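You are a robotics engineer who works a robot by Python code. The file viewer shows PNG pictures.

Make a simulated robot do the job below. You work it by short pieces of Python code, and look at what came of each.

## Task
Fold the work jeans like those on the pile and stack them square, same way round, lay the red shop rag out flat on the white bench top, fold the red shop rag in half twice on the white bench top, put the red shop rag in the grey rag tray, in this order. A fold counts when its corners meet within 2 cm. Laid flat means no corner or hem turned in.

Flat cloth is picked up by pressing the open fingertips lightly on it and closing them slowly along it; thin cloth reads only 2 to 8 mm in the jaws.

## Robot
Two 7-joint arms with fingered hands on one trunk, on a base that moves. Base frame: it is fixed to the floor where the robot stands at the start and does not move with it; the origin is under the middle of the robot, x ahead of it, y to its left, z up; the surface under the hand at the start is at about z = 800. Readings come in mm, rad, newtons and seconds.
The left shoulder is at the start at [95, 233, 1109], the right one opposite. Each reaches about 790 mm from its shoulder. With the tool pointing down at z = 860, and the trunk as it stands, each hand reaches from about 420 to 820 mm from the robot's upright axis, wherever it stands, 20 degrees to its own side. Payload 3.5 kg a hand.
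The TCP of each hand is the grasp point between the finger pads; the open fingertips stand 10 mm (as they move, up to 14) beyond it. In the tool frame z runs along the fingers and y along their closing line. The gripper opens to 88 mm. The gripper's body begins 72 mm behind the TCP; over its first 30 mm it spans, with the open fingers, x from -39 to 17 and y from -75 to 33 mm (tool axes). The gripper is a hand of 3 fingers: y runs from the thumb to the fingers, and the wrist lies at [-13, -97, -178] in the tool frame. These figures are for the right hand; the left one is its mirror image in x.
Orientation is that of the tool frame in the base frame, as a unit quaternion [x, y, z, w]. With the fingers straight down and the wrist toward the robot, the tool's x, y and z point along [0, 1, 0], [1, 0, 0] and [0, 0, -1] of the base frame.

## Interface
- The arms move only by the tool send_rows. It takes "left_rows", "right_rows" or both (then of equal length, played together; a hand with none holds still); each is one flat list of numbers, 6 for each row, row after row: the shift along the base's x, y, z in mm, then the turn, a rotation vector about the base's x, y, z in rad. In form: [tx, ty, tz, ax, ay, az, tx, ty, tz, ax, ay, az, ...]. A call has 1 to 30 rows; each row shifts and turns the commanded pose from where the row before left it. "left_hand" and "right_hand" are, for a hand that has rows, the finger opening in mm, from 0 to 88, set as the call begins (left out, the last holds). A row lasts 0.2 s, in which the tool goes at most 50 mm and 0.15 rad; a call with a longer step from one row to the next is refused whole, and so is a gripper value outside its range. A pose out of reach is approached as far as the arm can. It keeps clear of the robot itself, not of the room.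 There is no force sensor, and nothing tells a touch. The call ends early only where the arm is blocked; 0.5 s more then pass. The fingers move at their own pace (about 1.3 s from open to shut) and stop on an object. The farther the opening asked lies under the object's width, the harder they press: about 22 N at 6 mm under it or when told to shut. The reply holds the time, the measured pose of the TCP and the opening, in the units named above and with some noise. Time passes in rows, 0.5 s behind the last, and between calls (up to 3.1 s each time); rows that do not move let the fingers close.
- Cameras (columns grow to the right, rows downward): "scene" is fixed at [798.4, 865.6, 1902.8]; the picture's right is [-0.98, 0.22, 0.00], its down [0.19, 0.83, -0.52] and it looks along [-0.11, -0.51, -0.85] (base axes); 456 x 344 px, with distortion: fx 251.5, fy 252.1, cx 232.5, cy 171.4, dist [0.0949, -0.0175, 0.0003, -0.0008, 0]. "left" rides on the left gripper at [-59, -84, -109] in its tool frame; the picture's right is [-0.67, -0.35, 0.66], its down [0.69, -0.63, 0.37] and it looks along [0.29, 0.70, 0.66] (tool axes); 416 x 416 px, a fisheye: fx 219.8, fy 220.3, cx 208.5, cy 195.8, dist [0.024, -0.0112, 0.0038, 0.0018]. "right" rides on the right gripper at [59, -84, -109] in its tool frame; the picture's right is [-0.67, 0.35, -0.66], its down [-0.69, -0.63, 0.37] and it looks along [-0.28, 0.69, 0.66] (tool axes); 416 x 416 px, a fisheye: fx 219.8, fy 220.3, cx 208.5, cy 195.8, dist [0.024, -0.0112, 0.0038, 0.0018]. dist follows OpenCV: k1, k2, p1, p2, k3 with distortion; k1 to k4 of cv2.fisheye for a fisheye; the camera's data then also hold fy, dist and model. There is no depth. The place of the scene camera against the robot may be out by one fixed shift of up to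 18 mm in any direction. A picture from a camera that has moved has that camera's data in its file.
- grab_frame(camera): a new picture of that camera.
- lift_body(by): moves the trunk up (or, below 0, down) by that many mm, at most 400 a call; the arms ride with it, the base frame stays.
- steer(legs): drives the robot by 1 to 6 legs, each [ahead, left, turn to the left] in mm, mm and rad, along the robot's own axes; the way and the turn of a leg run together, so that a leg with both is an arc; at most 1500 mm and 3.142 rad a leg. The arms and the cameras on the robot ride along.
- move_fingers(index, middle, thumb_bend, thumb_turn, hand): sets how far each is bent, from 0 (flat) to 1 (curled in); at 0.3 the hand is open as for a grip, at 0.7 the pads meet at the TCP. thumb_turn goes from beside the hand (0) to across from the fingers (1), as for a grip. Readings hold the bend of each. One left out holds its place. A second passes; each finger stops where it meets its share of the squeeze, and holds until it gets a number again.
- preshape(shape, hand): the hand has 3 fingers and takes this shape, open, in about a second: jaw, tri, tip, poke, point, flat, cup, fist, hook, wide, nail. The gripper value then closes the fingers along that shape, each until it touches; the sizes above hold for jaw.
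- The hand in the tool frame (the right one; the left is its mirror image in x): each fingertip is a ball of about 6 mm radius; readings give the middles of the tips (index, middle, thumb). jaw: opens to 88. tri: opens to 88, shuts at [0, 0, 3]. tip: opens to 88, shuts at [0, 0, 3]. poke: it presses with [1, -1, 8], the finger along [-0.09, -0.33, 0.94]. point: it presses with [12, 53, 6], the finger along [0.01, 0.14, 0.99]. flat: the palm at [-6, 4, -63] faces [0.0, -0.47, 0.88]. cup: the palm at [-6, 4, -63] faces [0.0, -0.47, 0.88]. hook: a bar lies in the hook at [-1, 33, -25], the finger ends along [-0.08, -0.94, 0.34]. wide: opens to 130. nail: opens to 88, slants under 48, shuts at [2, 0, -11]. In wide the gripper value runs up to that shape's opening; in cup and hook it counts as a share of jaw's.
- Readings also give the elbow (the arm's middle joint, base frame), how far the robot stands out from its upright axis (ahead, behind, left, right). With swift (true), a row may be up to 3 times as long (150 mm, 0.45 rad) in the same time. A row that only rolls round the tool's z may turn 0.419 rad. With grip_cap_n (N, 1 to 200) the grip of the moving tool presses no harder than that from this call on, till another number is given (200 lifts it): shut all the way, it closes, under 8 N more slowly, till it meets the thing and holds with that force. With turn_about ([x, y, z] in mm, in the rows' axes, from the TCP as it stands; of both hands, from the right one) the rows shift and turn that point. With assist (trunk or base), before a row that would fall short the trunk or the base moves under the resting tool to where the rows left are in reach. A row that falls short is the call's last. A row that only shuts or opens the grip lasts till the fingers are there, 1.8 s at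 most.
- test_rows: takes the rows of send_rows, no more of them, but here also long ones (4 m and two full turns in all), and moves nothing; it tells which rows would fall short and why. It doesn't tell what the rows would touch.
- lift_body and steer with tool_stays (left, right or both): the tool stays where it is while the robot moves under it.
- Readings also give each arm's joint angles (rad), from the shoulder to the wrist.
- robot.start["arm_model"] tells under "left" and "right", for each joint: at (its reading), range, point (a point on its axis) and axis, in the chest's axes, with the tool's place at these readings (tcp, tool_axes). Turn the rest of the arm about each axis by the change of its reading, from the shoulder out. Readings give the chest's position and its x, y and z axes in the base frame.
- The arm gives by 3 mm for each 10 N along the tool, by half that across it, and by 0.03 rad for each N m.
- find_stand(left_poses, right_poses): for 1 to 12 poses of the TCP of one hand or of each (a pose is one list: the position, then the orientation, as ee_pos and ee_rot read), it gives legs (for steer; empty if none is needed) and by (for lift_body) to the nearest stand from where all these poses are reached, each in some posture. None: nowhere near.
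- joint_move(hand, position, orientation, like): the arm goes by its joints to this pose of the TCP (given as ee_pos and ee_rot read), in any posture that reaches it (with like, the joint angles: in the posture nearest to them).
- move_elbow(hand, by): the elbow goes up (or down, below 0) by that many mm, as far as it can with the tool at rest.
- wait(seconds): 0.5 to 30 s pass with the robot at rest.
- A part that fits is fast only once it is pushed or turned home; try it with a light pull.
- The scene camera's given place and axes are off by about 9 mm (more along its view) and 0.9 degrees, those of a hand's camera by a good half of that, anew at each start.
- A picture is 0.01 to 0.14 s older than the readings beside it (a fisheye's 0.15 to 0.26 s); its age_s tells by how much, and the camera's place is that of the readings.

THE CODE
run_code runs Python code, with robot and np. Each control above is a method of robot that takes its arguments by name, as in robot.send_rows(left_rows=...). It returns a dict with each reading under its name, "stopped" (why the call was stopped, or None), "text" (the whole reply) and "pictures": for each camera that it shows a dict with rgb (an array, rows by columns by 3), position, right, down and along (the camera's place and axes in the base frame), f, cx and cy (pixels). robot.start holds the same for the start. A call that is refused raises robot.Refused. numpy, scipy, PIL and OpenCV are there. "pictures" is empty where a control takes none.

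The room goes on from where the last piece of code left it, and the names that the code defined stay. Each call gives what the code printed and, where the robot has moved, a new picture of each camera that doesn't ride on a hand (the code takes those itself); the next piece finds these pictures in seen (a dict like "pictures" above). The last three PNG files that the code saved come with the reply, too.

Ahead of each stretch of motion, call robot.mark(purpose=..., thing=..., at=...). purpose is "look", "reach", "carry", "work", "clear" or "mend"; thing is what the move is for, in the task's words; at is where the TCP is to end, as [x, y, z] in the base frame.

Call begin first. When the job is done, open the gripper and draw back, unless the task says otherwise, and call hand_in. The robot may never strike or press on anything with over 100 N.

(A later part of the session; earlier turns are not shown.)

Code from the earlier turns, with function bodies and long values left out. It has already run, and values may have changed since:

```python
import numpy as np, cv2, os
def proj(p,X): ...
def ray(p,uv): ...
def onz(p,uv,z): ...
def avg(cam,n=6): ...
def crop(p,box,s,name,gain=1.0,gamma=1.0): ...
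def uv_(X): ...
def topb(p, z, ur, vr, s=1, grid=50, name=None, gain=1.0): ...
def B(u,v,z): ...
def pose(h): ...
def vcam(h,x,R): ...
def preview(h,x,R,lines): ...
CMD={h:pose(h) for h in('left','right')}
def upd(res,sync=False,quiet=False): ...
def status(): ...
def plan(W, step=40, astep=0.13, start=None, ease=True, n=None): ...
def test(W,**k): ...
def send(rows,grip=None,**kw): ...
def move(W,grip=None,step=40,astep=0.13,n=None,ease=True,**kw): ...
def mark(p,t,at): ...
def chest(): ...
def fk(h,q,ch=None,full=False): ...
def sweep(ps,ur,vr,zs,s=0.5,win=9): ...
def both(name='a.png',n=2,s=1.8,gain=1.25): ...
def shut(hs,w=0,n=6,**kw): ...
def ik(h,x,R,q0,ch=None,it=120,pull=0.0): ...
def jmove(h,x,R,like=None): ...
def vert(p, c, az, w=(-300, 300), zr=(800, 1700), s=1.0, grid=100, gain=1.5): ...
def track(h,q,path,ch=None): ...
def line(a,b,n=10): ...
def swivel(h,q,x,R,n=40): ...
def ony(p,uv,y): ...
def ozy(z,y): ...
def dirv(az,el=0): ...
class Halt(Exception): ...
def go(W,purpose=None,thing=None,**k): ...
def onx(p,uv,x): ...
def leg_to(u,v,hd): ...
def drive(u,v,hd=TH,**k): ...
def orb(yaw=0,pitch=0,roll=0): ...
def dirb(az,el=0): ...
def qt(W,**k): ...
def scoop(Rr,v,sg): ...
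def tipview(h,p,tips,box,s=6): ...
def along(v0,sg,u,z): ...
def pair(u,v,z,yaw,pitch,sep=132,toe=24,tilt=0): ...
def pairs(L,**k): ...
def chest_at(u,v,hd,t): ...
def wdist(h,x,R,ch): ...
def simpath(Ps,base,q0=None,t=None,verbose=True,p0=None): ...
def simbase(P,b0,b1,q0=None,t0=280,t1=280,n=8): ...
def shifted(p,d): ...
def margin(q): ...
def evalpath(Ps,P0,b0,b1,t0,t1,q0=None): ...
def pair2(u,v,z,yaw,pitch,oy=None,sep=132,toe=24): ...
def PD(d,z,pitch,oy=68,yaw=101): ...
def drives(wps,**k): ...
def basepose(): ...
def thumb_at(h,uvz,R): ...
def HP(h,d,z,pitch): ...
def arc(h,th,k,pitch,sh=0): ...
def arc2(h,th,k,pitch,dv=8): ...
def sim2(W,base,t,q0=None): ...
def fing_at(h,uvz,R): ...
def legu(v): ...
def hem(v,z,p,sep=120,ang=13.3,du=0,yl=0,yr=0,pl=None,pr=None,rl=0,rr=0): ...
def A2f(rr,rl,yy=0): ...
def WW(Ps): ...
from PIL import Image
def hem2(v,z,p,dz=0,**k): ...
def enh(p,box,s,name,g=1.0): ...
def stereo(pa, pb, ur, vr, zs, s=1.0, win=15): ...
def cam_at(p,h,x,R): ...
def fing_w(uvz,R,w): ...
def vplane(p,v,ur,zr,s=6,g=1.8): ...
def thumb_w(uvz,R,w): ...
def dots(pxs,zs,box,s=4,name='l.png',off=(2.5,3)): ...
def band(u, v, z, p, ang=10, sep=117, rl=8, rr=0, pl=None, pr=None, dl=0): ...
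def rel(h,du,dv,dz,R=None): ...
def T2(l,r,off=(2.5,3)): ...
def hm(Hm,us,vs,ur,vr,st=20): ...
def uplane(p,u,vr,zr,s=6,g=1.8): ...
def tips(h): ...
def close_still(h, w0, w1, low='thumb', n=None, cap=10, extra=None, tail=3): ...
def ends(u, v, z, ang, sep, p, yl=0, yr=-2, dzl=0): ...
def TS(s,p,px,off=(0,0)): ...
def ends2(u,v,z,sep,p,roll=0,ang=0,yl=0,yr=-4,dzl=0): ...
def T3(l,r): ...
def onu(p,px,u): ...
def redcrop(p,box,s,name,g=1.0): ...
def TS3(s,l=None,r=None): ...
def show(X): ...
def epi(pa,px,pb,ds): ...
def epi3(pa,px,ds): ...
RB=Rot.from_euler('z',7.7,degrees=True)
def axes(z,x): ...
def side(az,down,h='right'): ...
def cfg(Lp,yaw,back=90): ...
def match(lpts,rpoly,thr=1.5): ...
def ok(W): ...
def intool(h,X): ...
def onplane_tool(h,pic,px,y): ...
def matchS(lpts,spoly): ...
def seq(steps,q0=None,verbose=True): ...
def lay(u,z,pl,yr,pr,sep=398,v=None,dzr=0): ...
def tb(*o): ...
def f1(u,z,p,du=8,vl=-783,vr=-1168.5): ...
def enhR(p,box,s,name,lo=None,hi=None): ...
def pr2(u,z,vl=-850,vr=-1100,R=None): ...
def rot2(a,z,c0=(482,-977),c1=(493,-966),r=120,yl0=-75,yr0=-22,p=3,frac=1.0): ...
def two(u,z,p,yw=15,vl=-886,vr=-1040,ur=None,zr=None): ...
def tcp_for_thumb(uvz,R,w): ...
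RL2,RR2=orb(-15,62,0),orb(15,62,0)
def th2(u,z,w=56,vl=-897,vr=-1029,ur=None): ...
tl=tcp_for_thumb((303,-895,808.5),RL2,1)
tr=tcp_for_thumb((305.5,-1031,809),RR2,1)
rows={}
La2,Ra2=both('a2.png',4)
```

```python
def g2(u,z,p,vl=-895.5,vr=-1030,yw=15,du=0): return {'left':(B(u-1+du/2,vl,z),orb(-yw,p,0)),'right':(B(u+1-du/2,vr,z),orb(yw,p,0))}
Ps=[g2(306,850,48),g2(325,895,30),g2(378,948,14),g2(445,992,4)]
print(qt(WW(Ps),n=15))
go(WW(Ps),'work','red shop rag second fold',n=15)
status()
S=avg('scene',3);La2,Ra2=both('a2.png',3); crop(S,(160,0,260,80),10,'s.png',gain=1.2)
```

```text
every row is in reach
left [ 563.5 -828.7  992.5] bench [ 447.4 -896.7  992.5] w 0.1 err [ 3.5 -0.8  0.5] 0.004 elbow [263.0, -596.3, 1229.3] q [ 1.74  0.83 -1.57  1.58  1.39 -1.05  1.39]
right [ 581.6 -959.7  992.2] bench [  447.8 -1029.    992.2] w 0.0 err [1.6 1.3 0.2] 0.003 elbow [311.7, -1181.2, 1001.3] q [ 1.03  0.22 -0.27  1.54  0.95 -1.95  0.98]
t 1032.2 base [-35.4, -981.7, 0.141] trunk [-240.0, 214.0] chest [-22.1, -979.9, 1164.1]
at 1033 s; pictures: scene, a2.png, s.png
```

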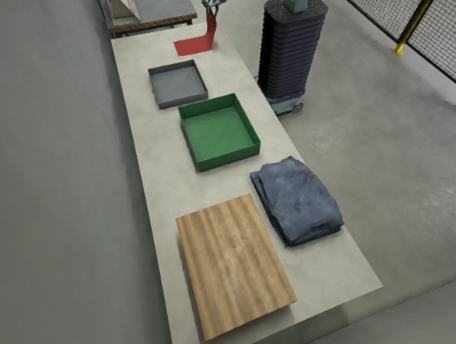

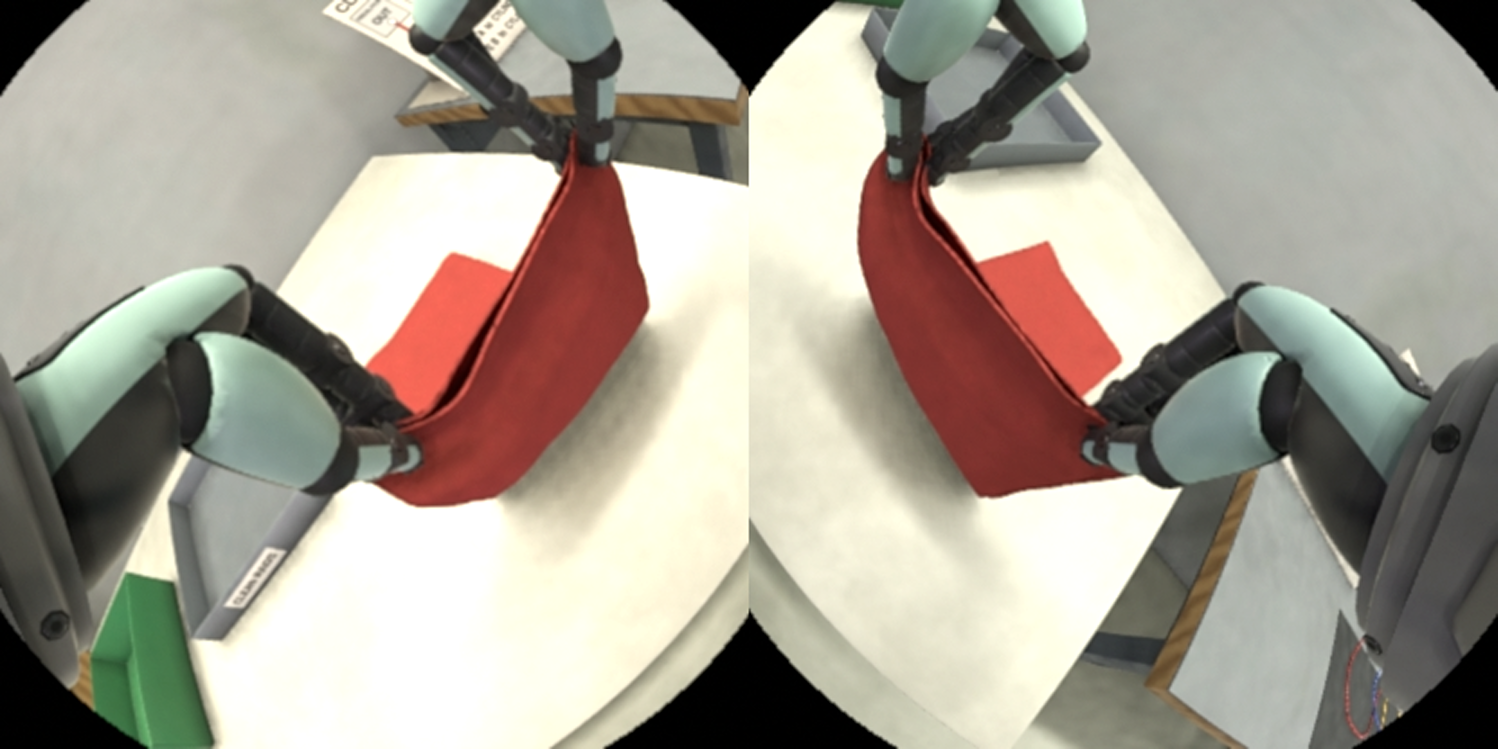

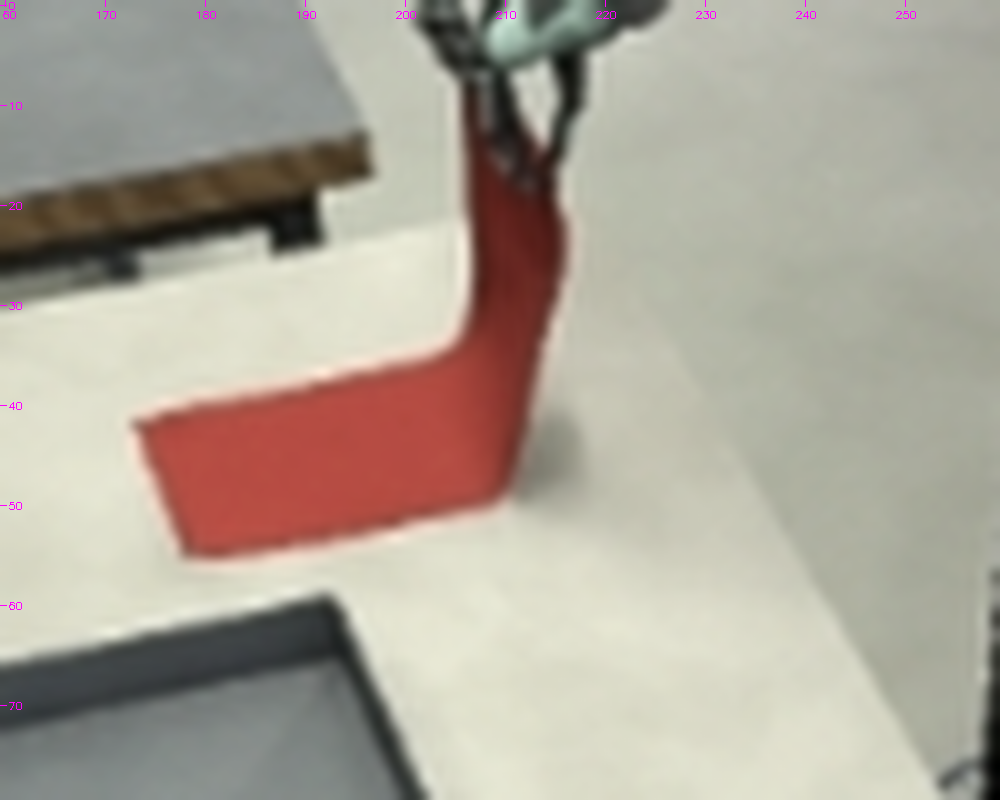

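```python
print('FR',T3((251,140),(207,199)),'FL',np.round(uv_(onz(Ra2,(166,134),808))))
mark('work','red shop rag second fold',B(447,-896,992))
drives([(8,-963,0)],tool_stays='both')
status()
La2,Ra2=both('a2.png',3)
```

```text
FR (array([  697., -1038.,   813.]), [1.0, 1.0]) FL [ 717. -874.  808.]
base at [   7. -960.] hd -0.3 []
left [ 564.3 -826.6  991.6] bench [ 448.5 -894.8  991.6] w 0.1 err [0. 0. 0.] 0.0 elbow [412.2, -535.7, 1259.1] q [ 1.82  1.   -1.63  2.3   1.28 -1.41  2.06]
right [ 583.  -958.4  990.7] bench [  449.3 -1027.9   990.7] w 0.0 err [0. 0. 0.] 0.0 elbow [392.4, -1122.0, 912.4] q [ 0.66 -0.02 -0.29  2.26  1.21 -2.77  1.45]
t 1036.9 base [135.7, -950.5, 0.129] trunk [-240.0, 214.0] chest [149.9, -950.5, 1163.5]
at 1037 s; pictures: scene, a2.png
```

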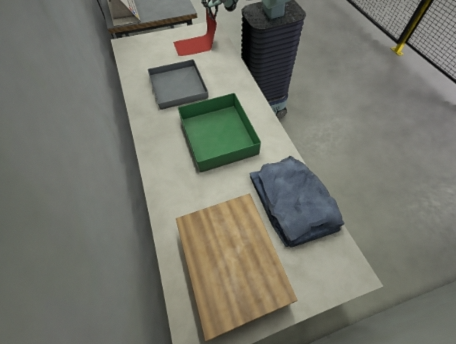

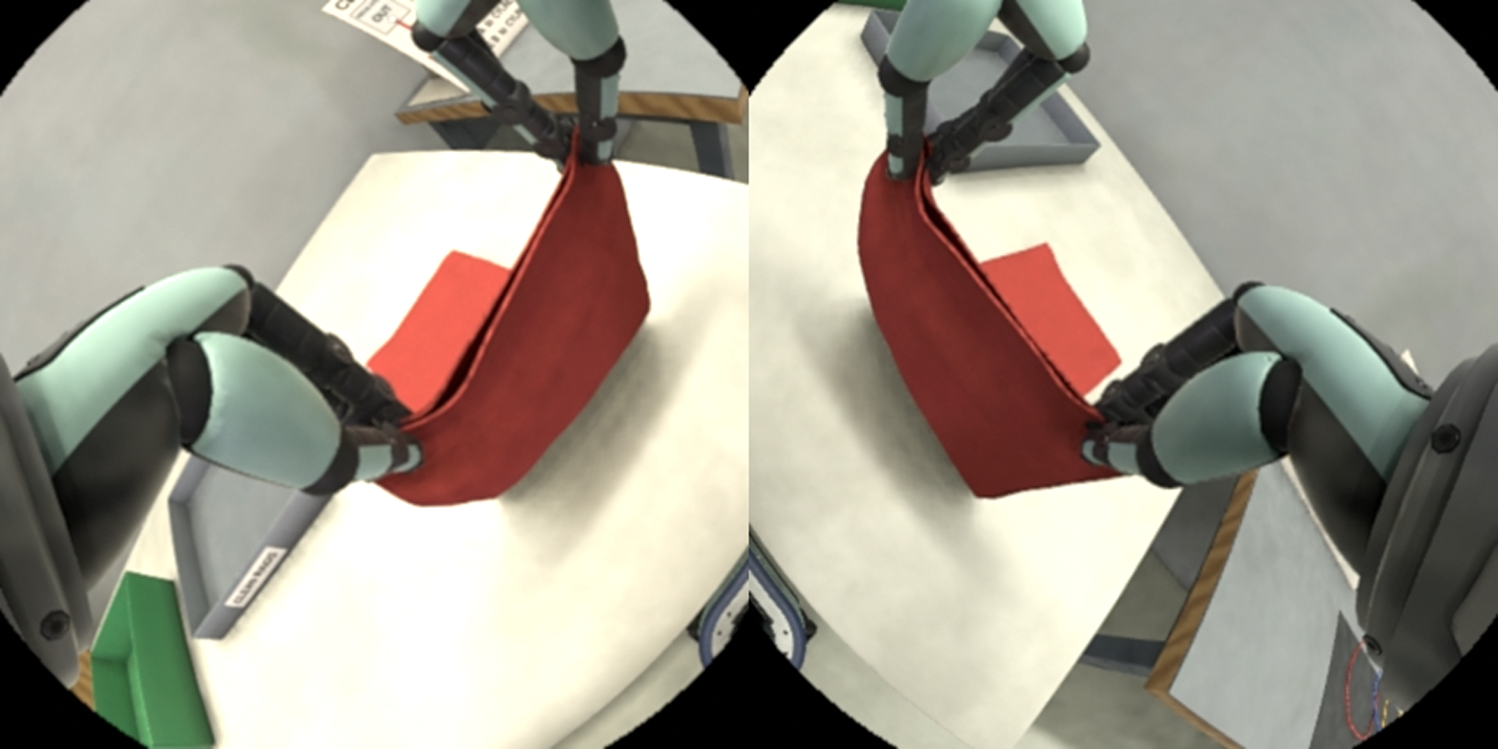

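```python
for h in ('left','right'): CMD[h]=pose(h)
Ps=[g2(505,987,2),g2(572,938,2),g2(630,882,3),g2(660,853,4)]
print(qt(WW(Ps+[g2(702,820,5)]),n=16))
seq([((7,-960,-0.3),62,P) for P in Ps+[g2(702,820,5)]]);
```

```text
every row is in reach
(7, -960, -0.3) 62 l [ 504. -896.  987.] [ 1.8   0.96 -1.61  2.05  1.33 -1.26  1.8 ] e 0 0.0 wd 355 elb [ 338. -591. 1245.]
(7, -960, -0.3) 62 r [  506. -1030.   987.] [ 0.82  0.11 -0.25  2.    1.14 -2.48  1.29] e 0 0.0 wd 357 elb [  275. -1192.   940.]
(7, -960, -0.3) 62 l [ 571. -896.  938.] [ 1.68  0.84 -1.62  1.74  1.25 -1.09  1.6 ] e 0 0.0 wd 423 elb [ 356. -612. 1204.]
(7, -960, -0.3) 62 r [  573. -1030.   938.] [ 0.87  0.22 -0.33  1.7   0.92 -1.97  1.02] e 0 0.0 wd 426 elb [  289. -1219.   955.]
(7, -960, -0.3) 62 l [ 629. -896.  882.] [ 1.57  0.69 -1.63  1.41  1.17 -0.9   1.41] e 0 0.0 wd 486 elb [ 368. -643. 1160.]
(7, -960, -0.3) 62 r [  631. -1030.   882.] [ 0.93  0.24 -0.4   1.37  0.77 -1.55  0.81] e 0 0.0 wd 489 elb [  302. -1220.   969.]
(7, -960, -0.3) 62 l [ 659. -896.  853.] [ 1.52  0.59 -1.63  1.19  1.17 -0.78  1.28] e 0 0.0 wd 520 elb [ 371. -666. 1135.]
(7, -960, -0.3) 62 r [  661. -1030.   853.] [ 0.98  0.23 -0.43  1.15  0.71 -1.33  0.71] e 0 0.0 wd 523 elb [  312. -1211.   981.]
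(7, -960, -0.3) 62 l [ 701. -896.  820.] [ 1.46  0.41 -1.62  0.78  1.31 -0.62  0.94] e 0 0.0 wd 567 elb [ 371. -714. 1099.]
(7, -960, -0.3) 62 r [  703. -1030.   820.] [ 1.12  0.18 -0.46  0.74  0.68 -0.99  0.52] e 0 0.0 wd 570 elb [  334. -1182.  1014.]
at 1037 s; pictures: scene
```

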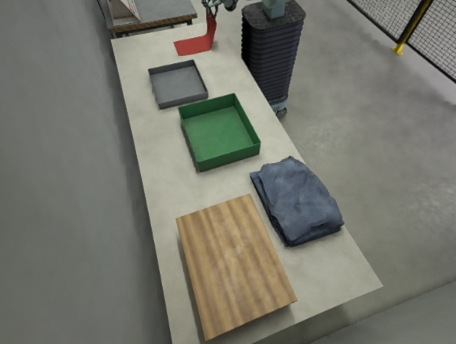

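```python
go(WW(Ps),'work','red shop rag second fold',n=13)
status()
S=avg('scene',3);La2,Ra2=both('a2.png',3); crop(S,(160,0,260,80),10,'s.png',gain=1.2)
```

```text
left [ 772.8 -802.8  853.6] bench [ 658.3 -899.1  853.6] w 0.1 err [-0.2 -3.7  0.6] 0.007 elbow [461.0, -606.0, 1140.4] q [ 1.52  0.61 -1.64  1.24  1.14 -0.8   1.33]
right [ 792.8 -933.4  852. ] bench [  660.6 -1031.2   852. ] w 0.0 err [-0.2 -1.3 -1. ] 0.005 elbow [476.9, -1168.8, 982.1] q [ 0.96  0.26 -0.48  1.21  0.74 -1.34  0.76]
t 1040.3 base [135.5, -950.5, 0.129] trunk [-240.0, 214.0] chest [151.9, -951.3, 1162.4]
at 1041 s; pictures: scene, a2.png, s.png
```

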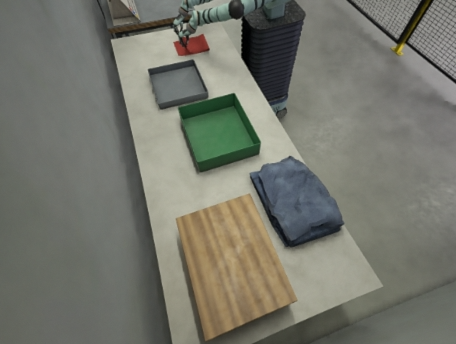

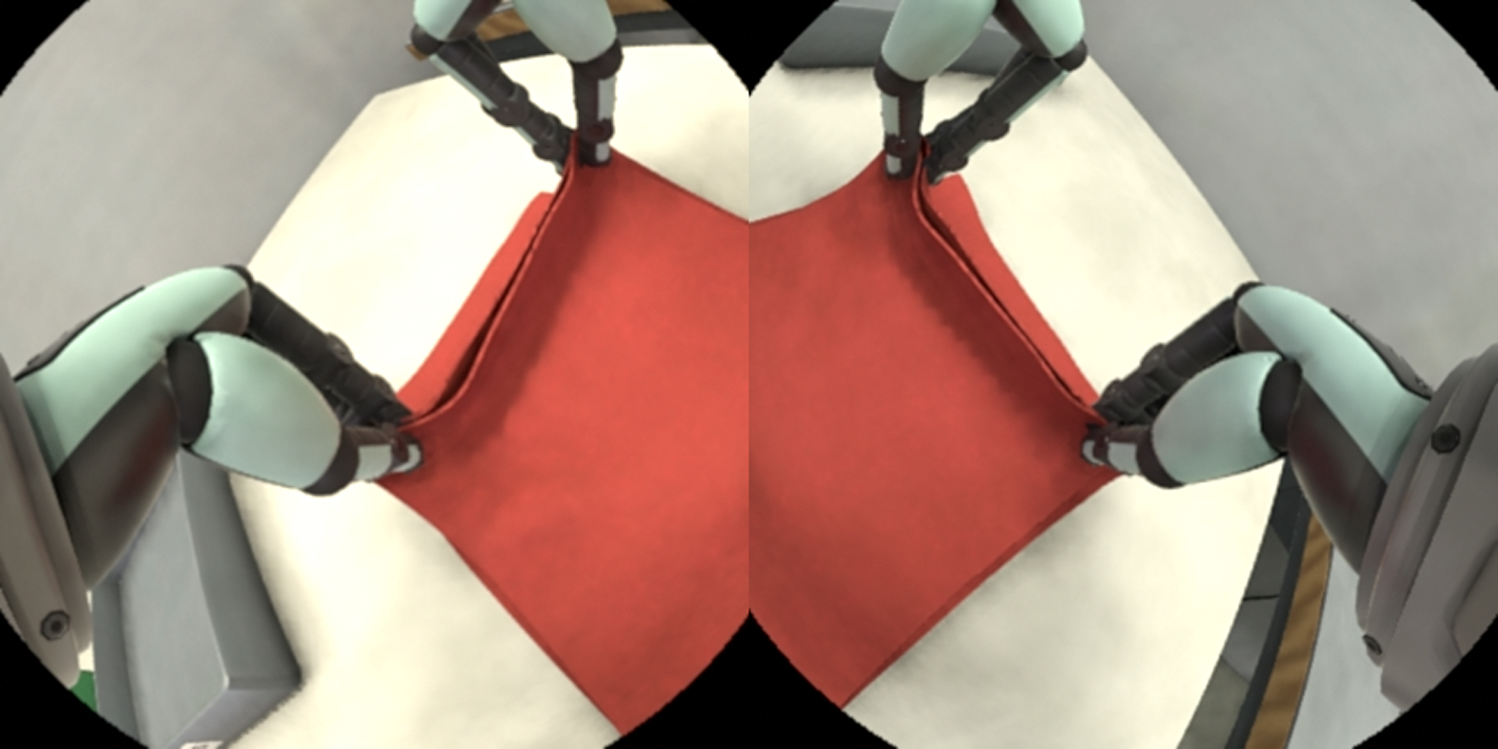

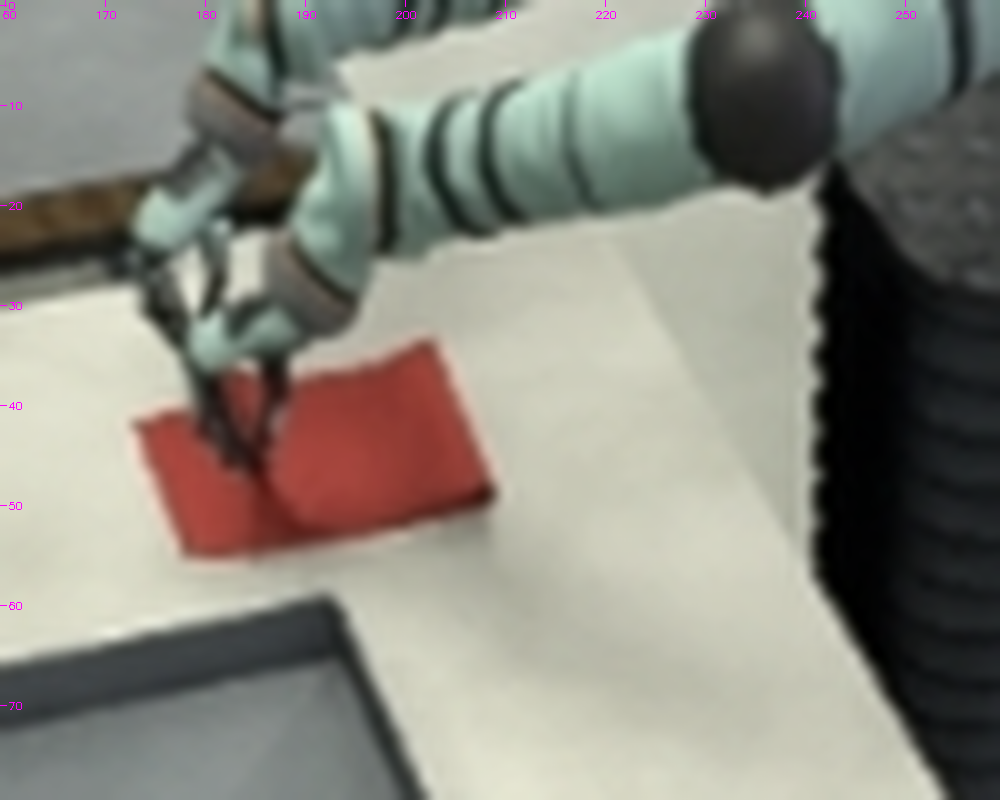

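```python
La2=avg('left',6);Ra2=avg('right',6)
topb(La2,805,(540,780),(-1100,-820),s=2.6,name='t1.png'); topb(Ra2,805,(540,780),(-1100,-820),s=2.6,name='t2.png')
Image.fromarray(np.hstack([np.array(Image.open('t1.png')),np.array(Image.open('t2.png'))])).save('t.png')
crop(La2,(270,55,360,145),11,'l.png',gain=1.4); crop(Ra2,(55,60,145,150),11,'r.png',gain=1.4)
print('FR',[np.round(uv_(onz(La2,(300.5,107),z))) for z in (805,810)],'FL',[np.round(uv_(onz(Ra2,(117,97),z))) for z in (806,812,818)])
```

```text
FR [array([  708., -1043.,   805.]), array([  703., -1040.,   810.])] FL [array([ 716., -874.,  806.]), array([ 710., -880.,  812.]), array([ 703., -884.,  818.])]
at 1041 s; pictures: t.png, l.png, r.png
```

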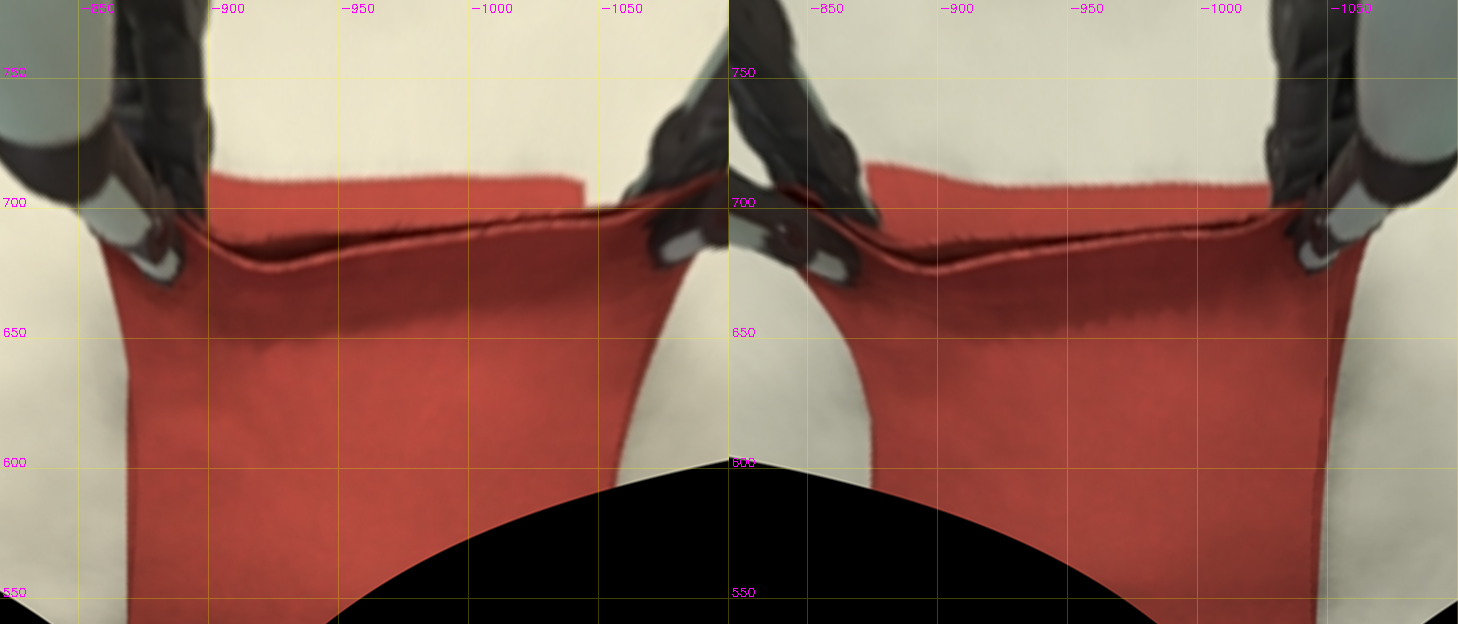

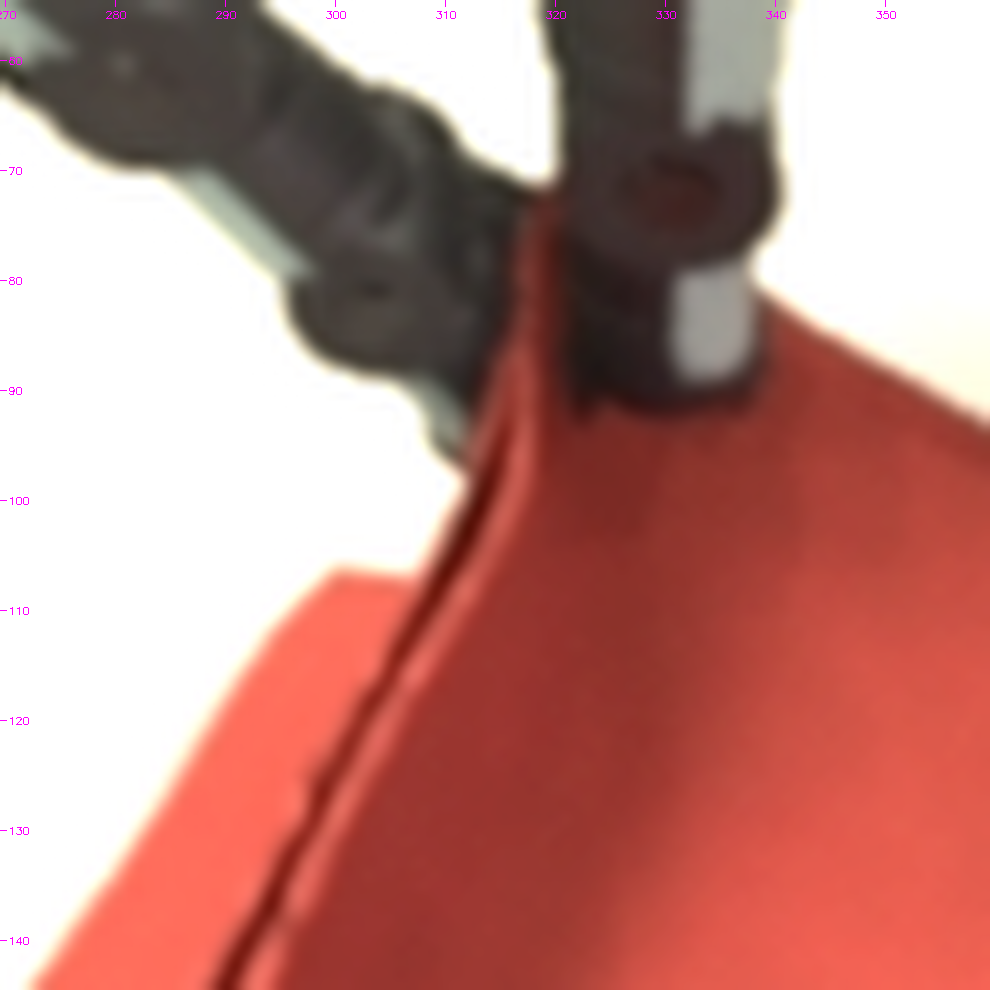

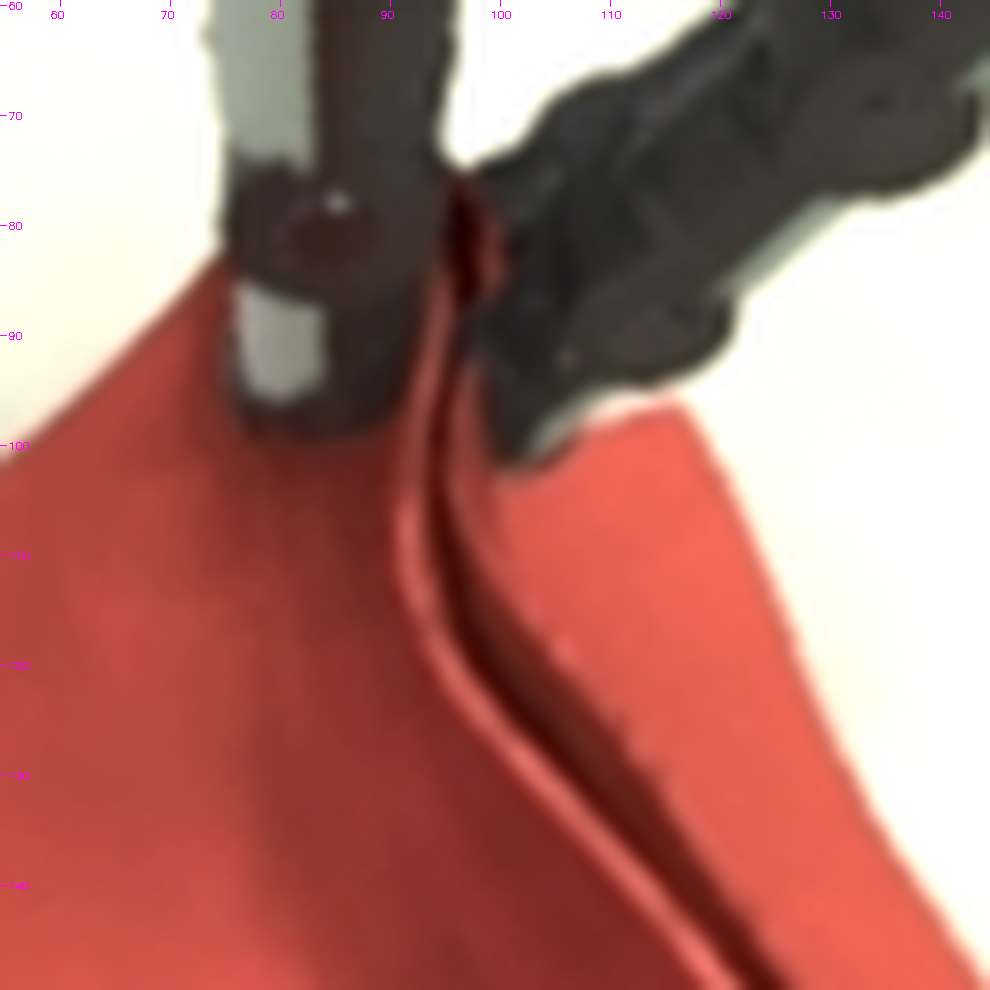

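```python
kw=dict(vl=-893,vr=-1027.5)
go(WW([g2(682,839,4,**kw),g2(697,824,4,**kw)]),'work','red shop rag second fold',n=6)
status()
S=avg('scene',4);La2=avg('left',4);Ra2=avg('right',4); crop(S,(160,15,230,70),14,'s.png',gain=1.2)
topb(La2,807,(560,780),(-1100,-820),s=2.6,name='t1.png'); topb(Ra2,807,(560,780),(-1100,-820),s=2.6,name='t2.png')
Image.fromarray(np.hstack([np.array(Image.open('t1.png')),np.array(Image.open('t2.png'))])).save('t.png')
La2,Ra2=both('a2.png',3);crop(S,(160,15,230,70),14,'s.png',gain=1.2)
```

```text
left [ 810.3 -793.5  823.9] bench [ 696.7 -894.9  823.9] w 0.1 err [ 0.9 -1.8 -0.1] 0.003 elbow [467.2, -648.2, 1111.2] q [ 1.46  0.46 -1.62  0.9   1.27 -0.67  1.03]
right [ 829.3 -925.1  822.7] bench [  697.9 -1027.9   822.7] w 0.0 err [-0.1 -0.4 -1.3] 0.005 elbow [491.8, -1138.0, 1008.8] q [ 1.08  0.2  -0.5   0.86  0.71 -1.08  0.61]
t 1042.0 base [135.5, -950.5, 0.129] trunk [-240.0, 214.0] chest [152.3, -951.2, 1162.4]
at 1042 s; pictures: scene, t.png, a2.png, s.png
```

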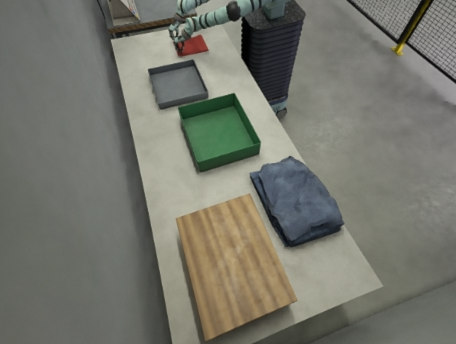

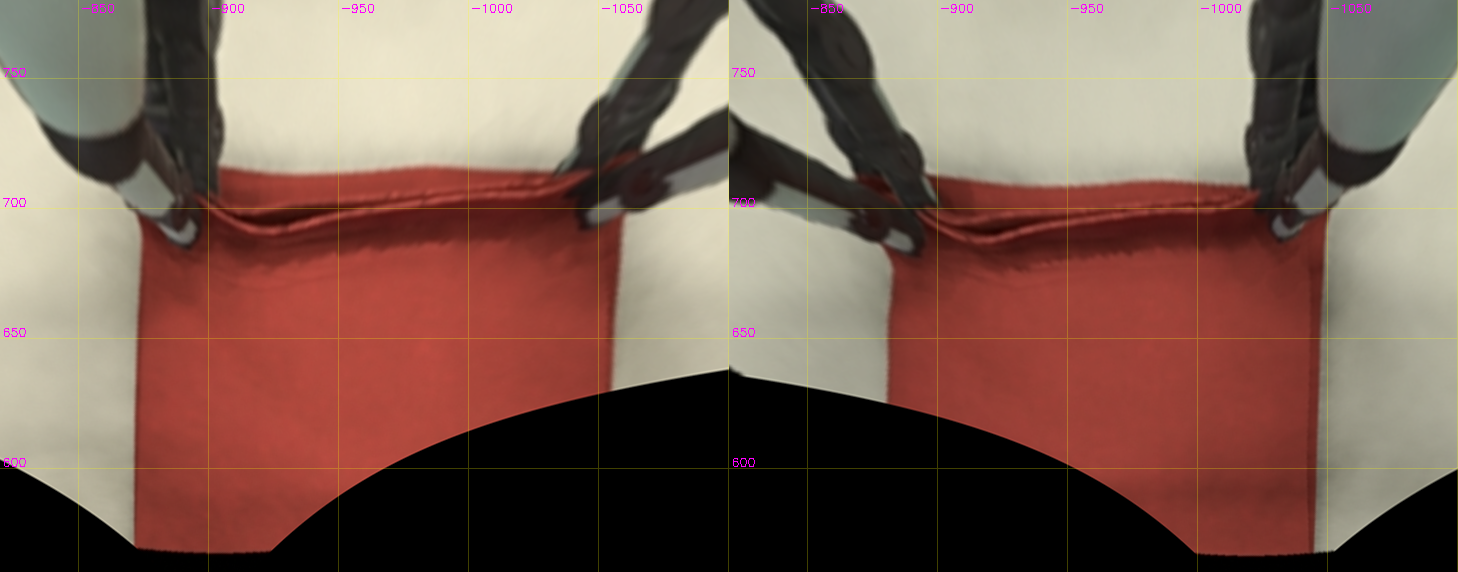

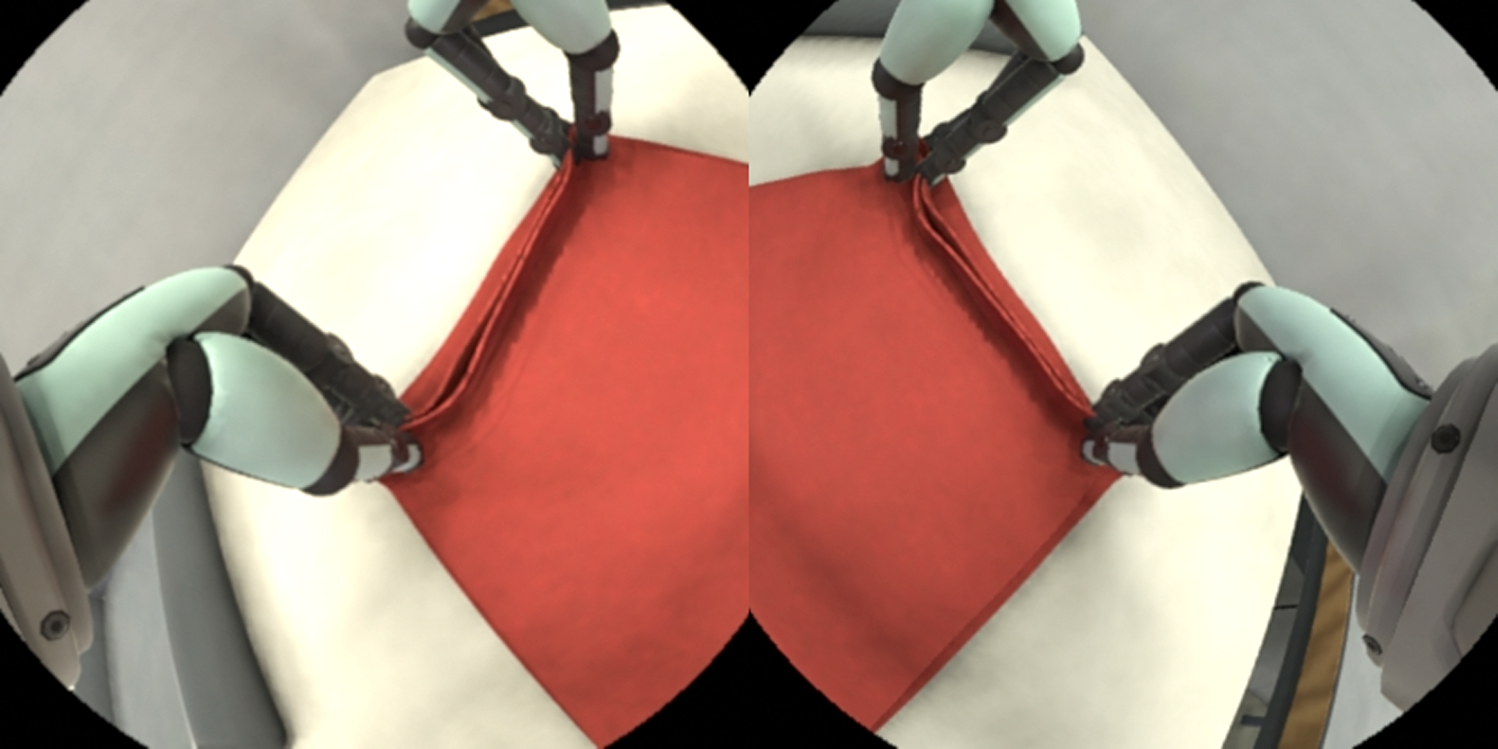

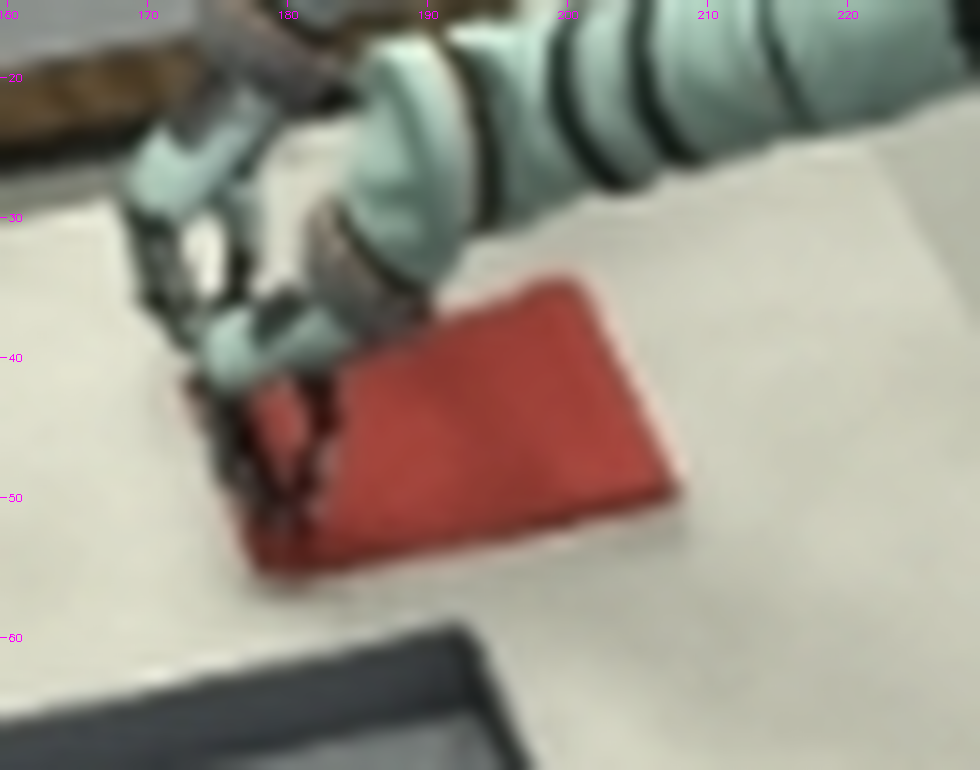

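```python
print(status())
print(tips('left'), tips('right'))
La,Ra=both('a2.png',3)
Sa=avg('scene',3)
from PIL import Image
```

```text
left [ 810.3 -793.5  823.9] bench [ 696.7 -894.9  823.9] w 0.1 err [ 0.9 -1.8 -0.1] 0.003 elbow [467.2, -648.2, 1111.2] q [ 1.46  0.46 -1.62  0.9   1.27 -0.67  1.03]
right [ 829.3 -925.1  822.7] bench [  697.9 -1027.9   822.7] w 0.0 err [-0.1 -0.4 -1.3] 0.005 elbow [491.8, -1138.0, 1008.8] q [ 1.08  0.2  -0.5   0.86  0.71 -1.08  0.61]
t 1042.0 base [135.5, -950.5, 0.129] trunk [-240.0, 214.0] chest [152.3, -951.2, 1162.4]
None
[array([ 696.8, -899.7,  821.5]), array([ 697.6, -886.1,  821. ]), array([ 688. , -891.5,  820.5])] [array([  699.9, -1021.9,   818.6]), array([  702.5, -1035.2,   817.9]), array([  691.7, -1029.6,   819.4])]
at 1042 s; pictures: a2.png
```

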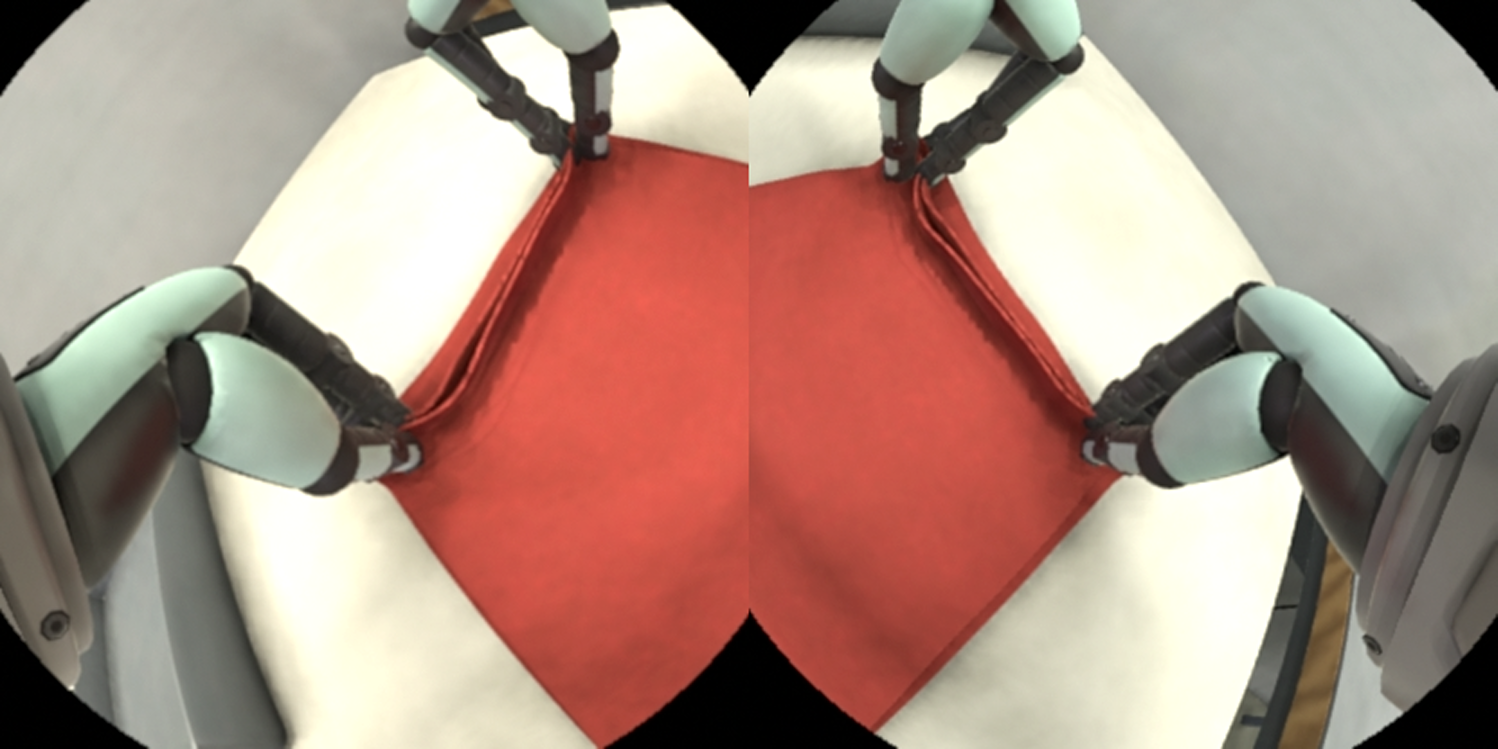

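```python
crop(La,(180,50,380,290),4,'c1.png',1.2); crop(Ra,(40,50,240,290),4,'c2.png',1.2)
S=Sa
topb(Sa,808,(400,800),(-1150,-780),s=2,name='c3.png',gain=1.1)
```

```text
at 1042 s; pictures: c1.png, c2.png, c3.png
```

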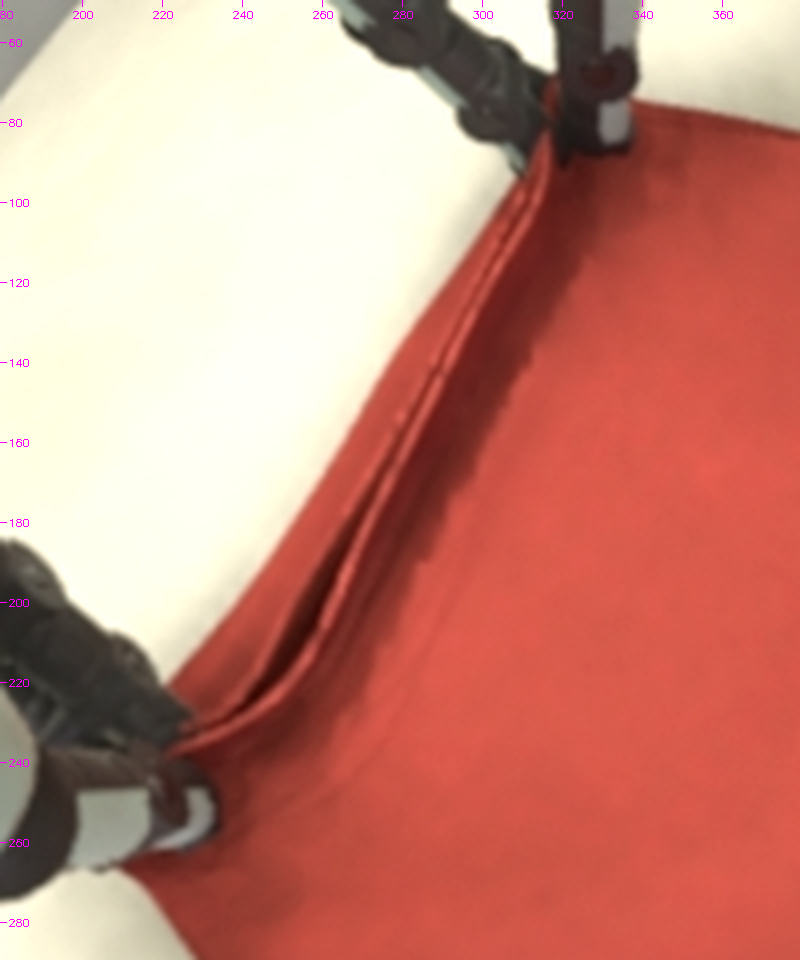

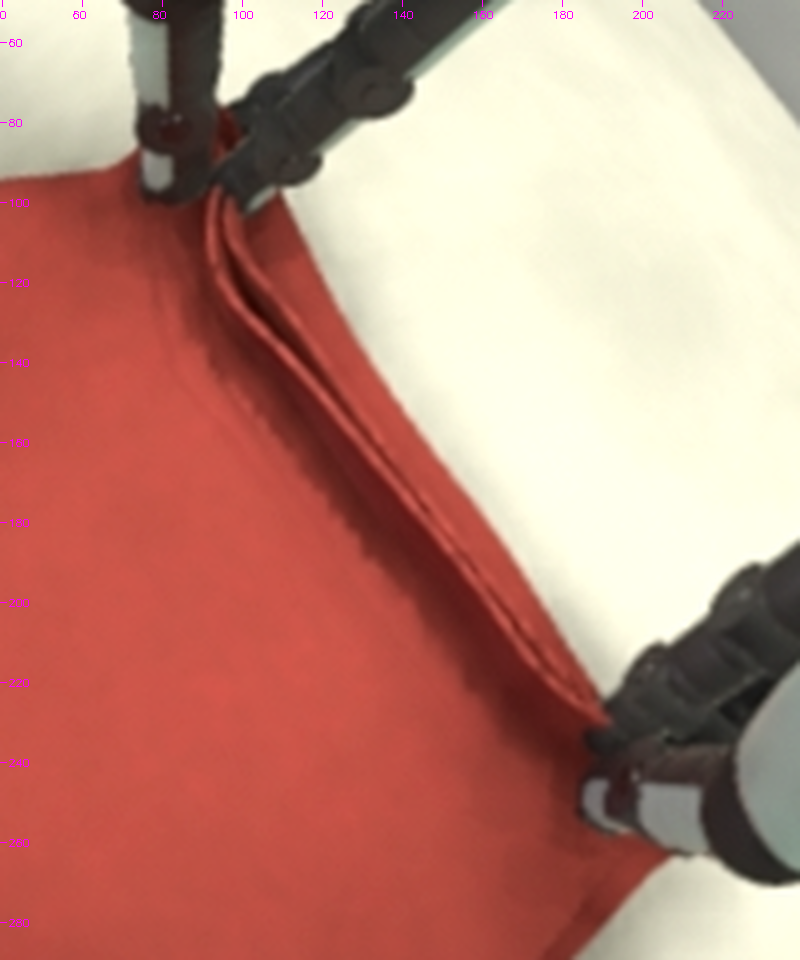

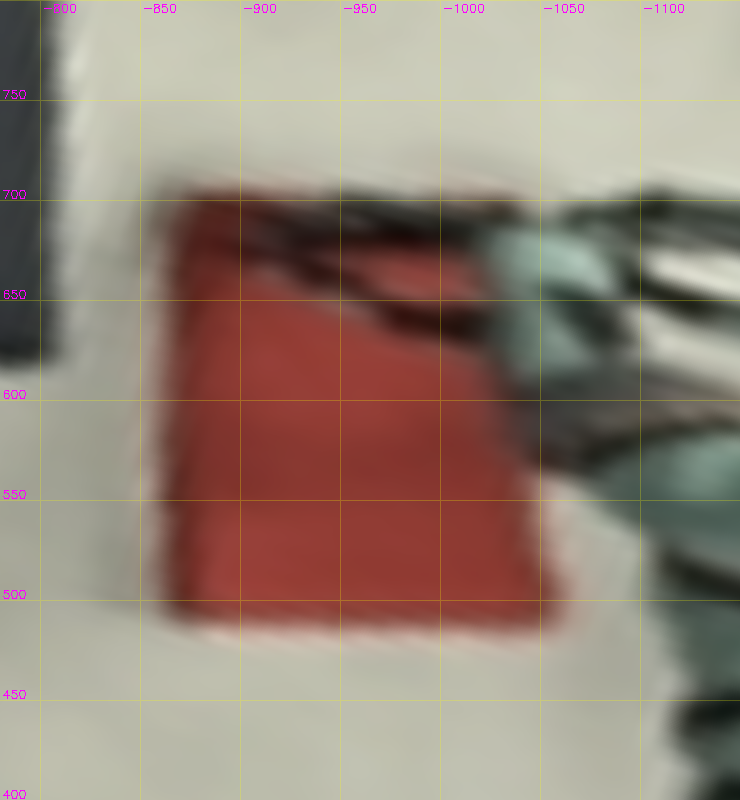

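```python
VL,VR=-893,-1027.5
go(WW([g2(700,824,4,VL,VR)]),'work','red shop rag (second fold)',n=2)
go(WW([g2(716,828,4,VL,VR)]),'clear','red shop rag',grip={'left':44,'right':44},n=4)
print(status()); print(tips('left'), tips('right'))
La,Ra=both('a2.png',3)
```

```text
left [ 828.7 -790.5  829.2] bench [ 715.3 -894.4  829.2] w 43.6 err [ 0.5 -1.4  1.2] 0.006 elbow [466.6, -662.1, 1102.0] q [ 1.46  0.39 -1.58  0.73  1.39 -0.65  0.84]
right [ 848.9 -924.   826.9] bench [  717.4 -1029.4   826.9] w 44.3 err [ 0.7 -1.8 -1.1] 0.002 elbow [500.1, -1121.8, 1031.7] q [ 1.18  0.17 -0.5   0.66  0.74 -0.99  0.52]
t 1044.5 base [135.5, -950.5, 0.129] trunk [-240.0, 214.0] chest [152.4, -951.2, 1162.4]
None
[array([ 740.4, -906.3,  828.6]), array([ 744.9, -891.2,  828.1]), array([ 687.4, -886.8,  824.3])] [array([  743.2, -1017.3,   825.7]), array([  747.2, -1030.7,   826.1]), array([  689.2, -1037.2,   823. ])]
at 1045 s; pictures: scene, a2.png
```

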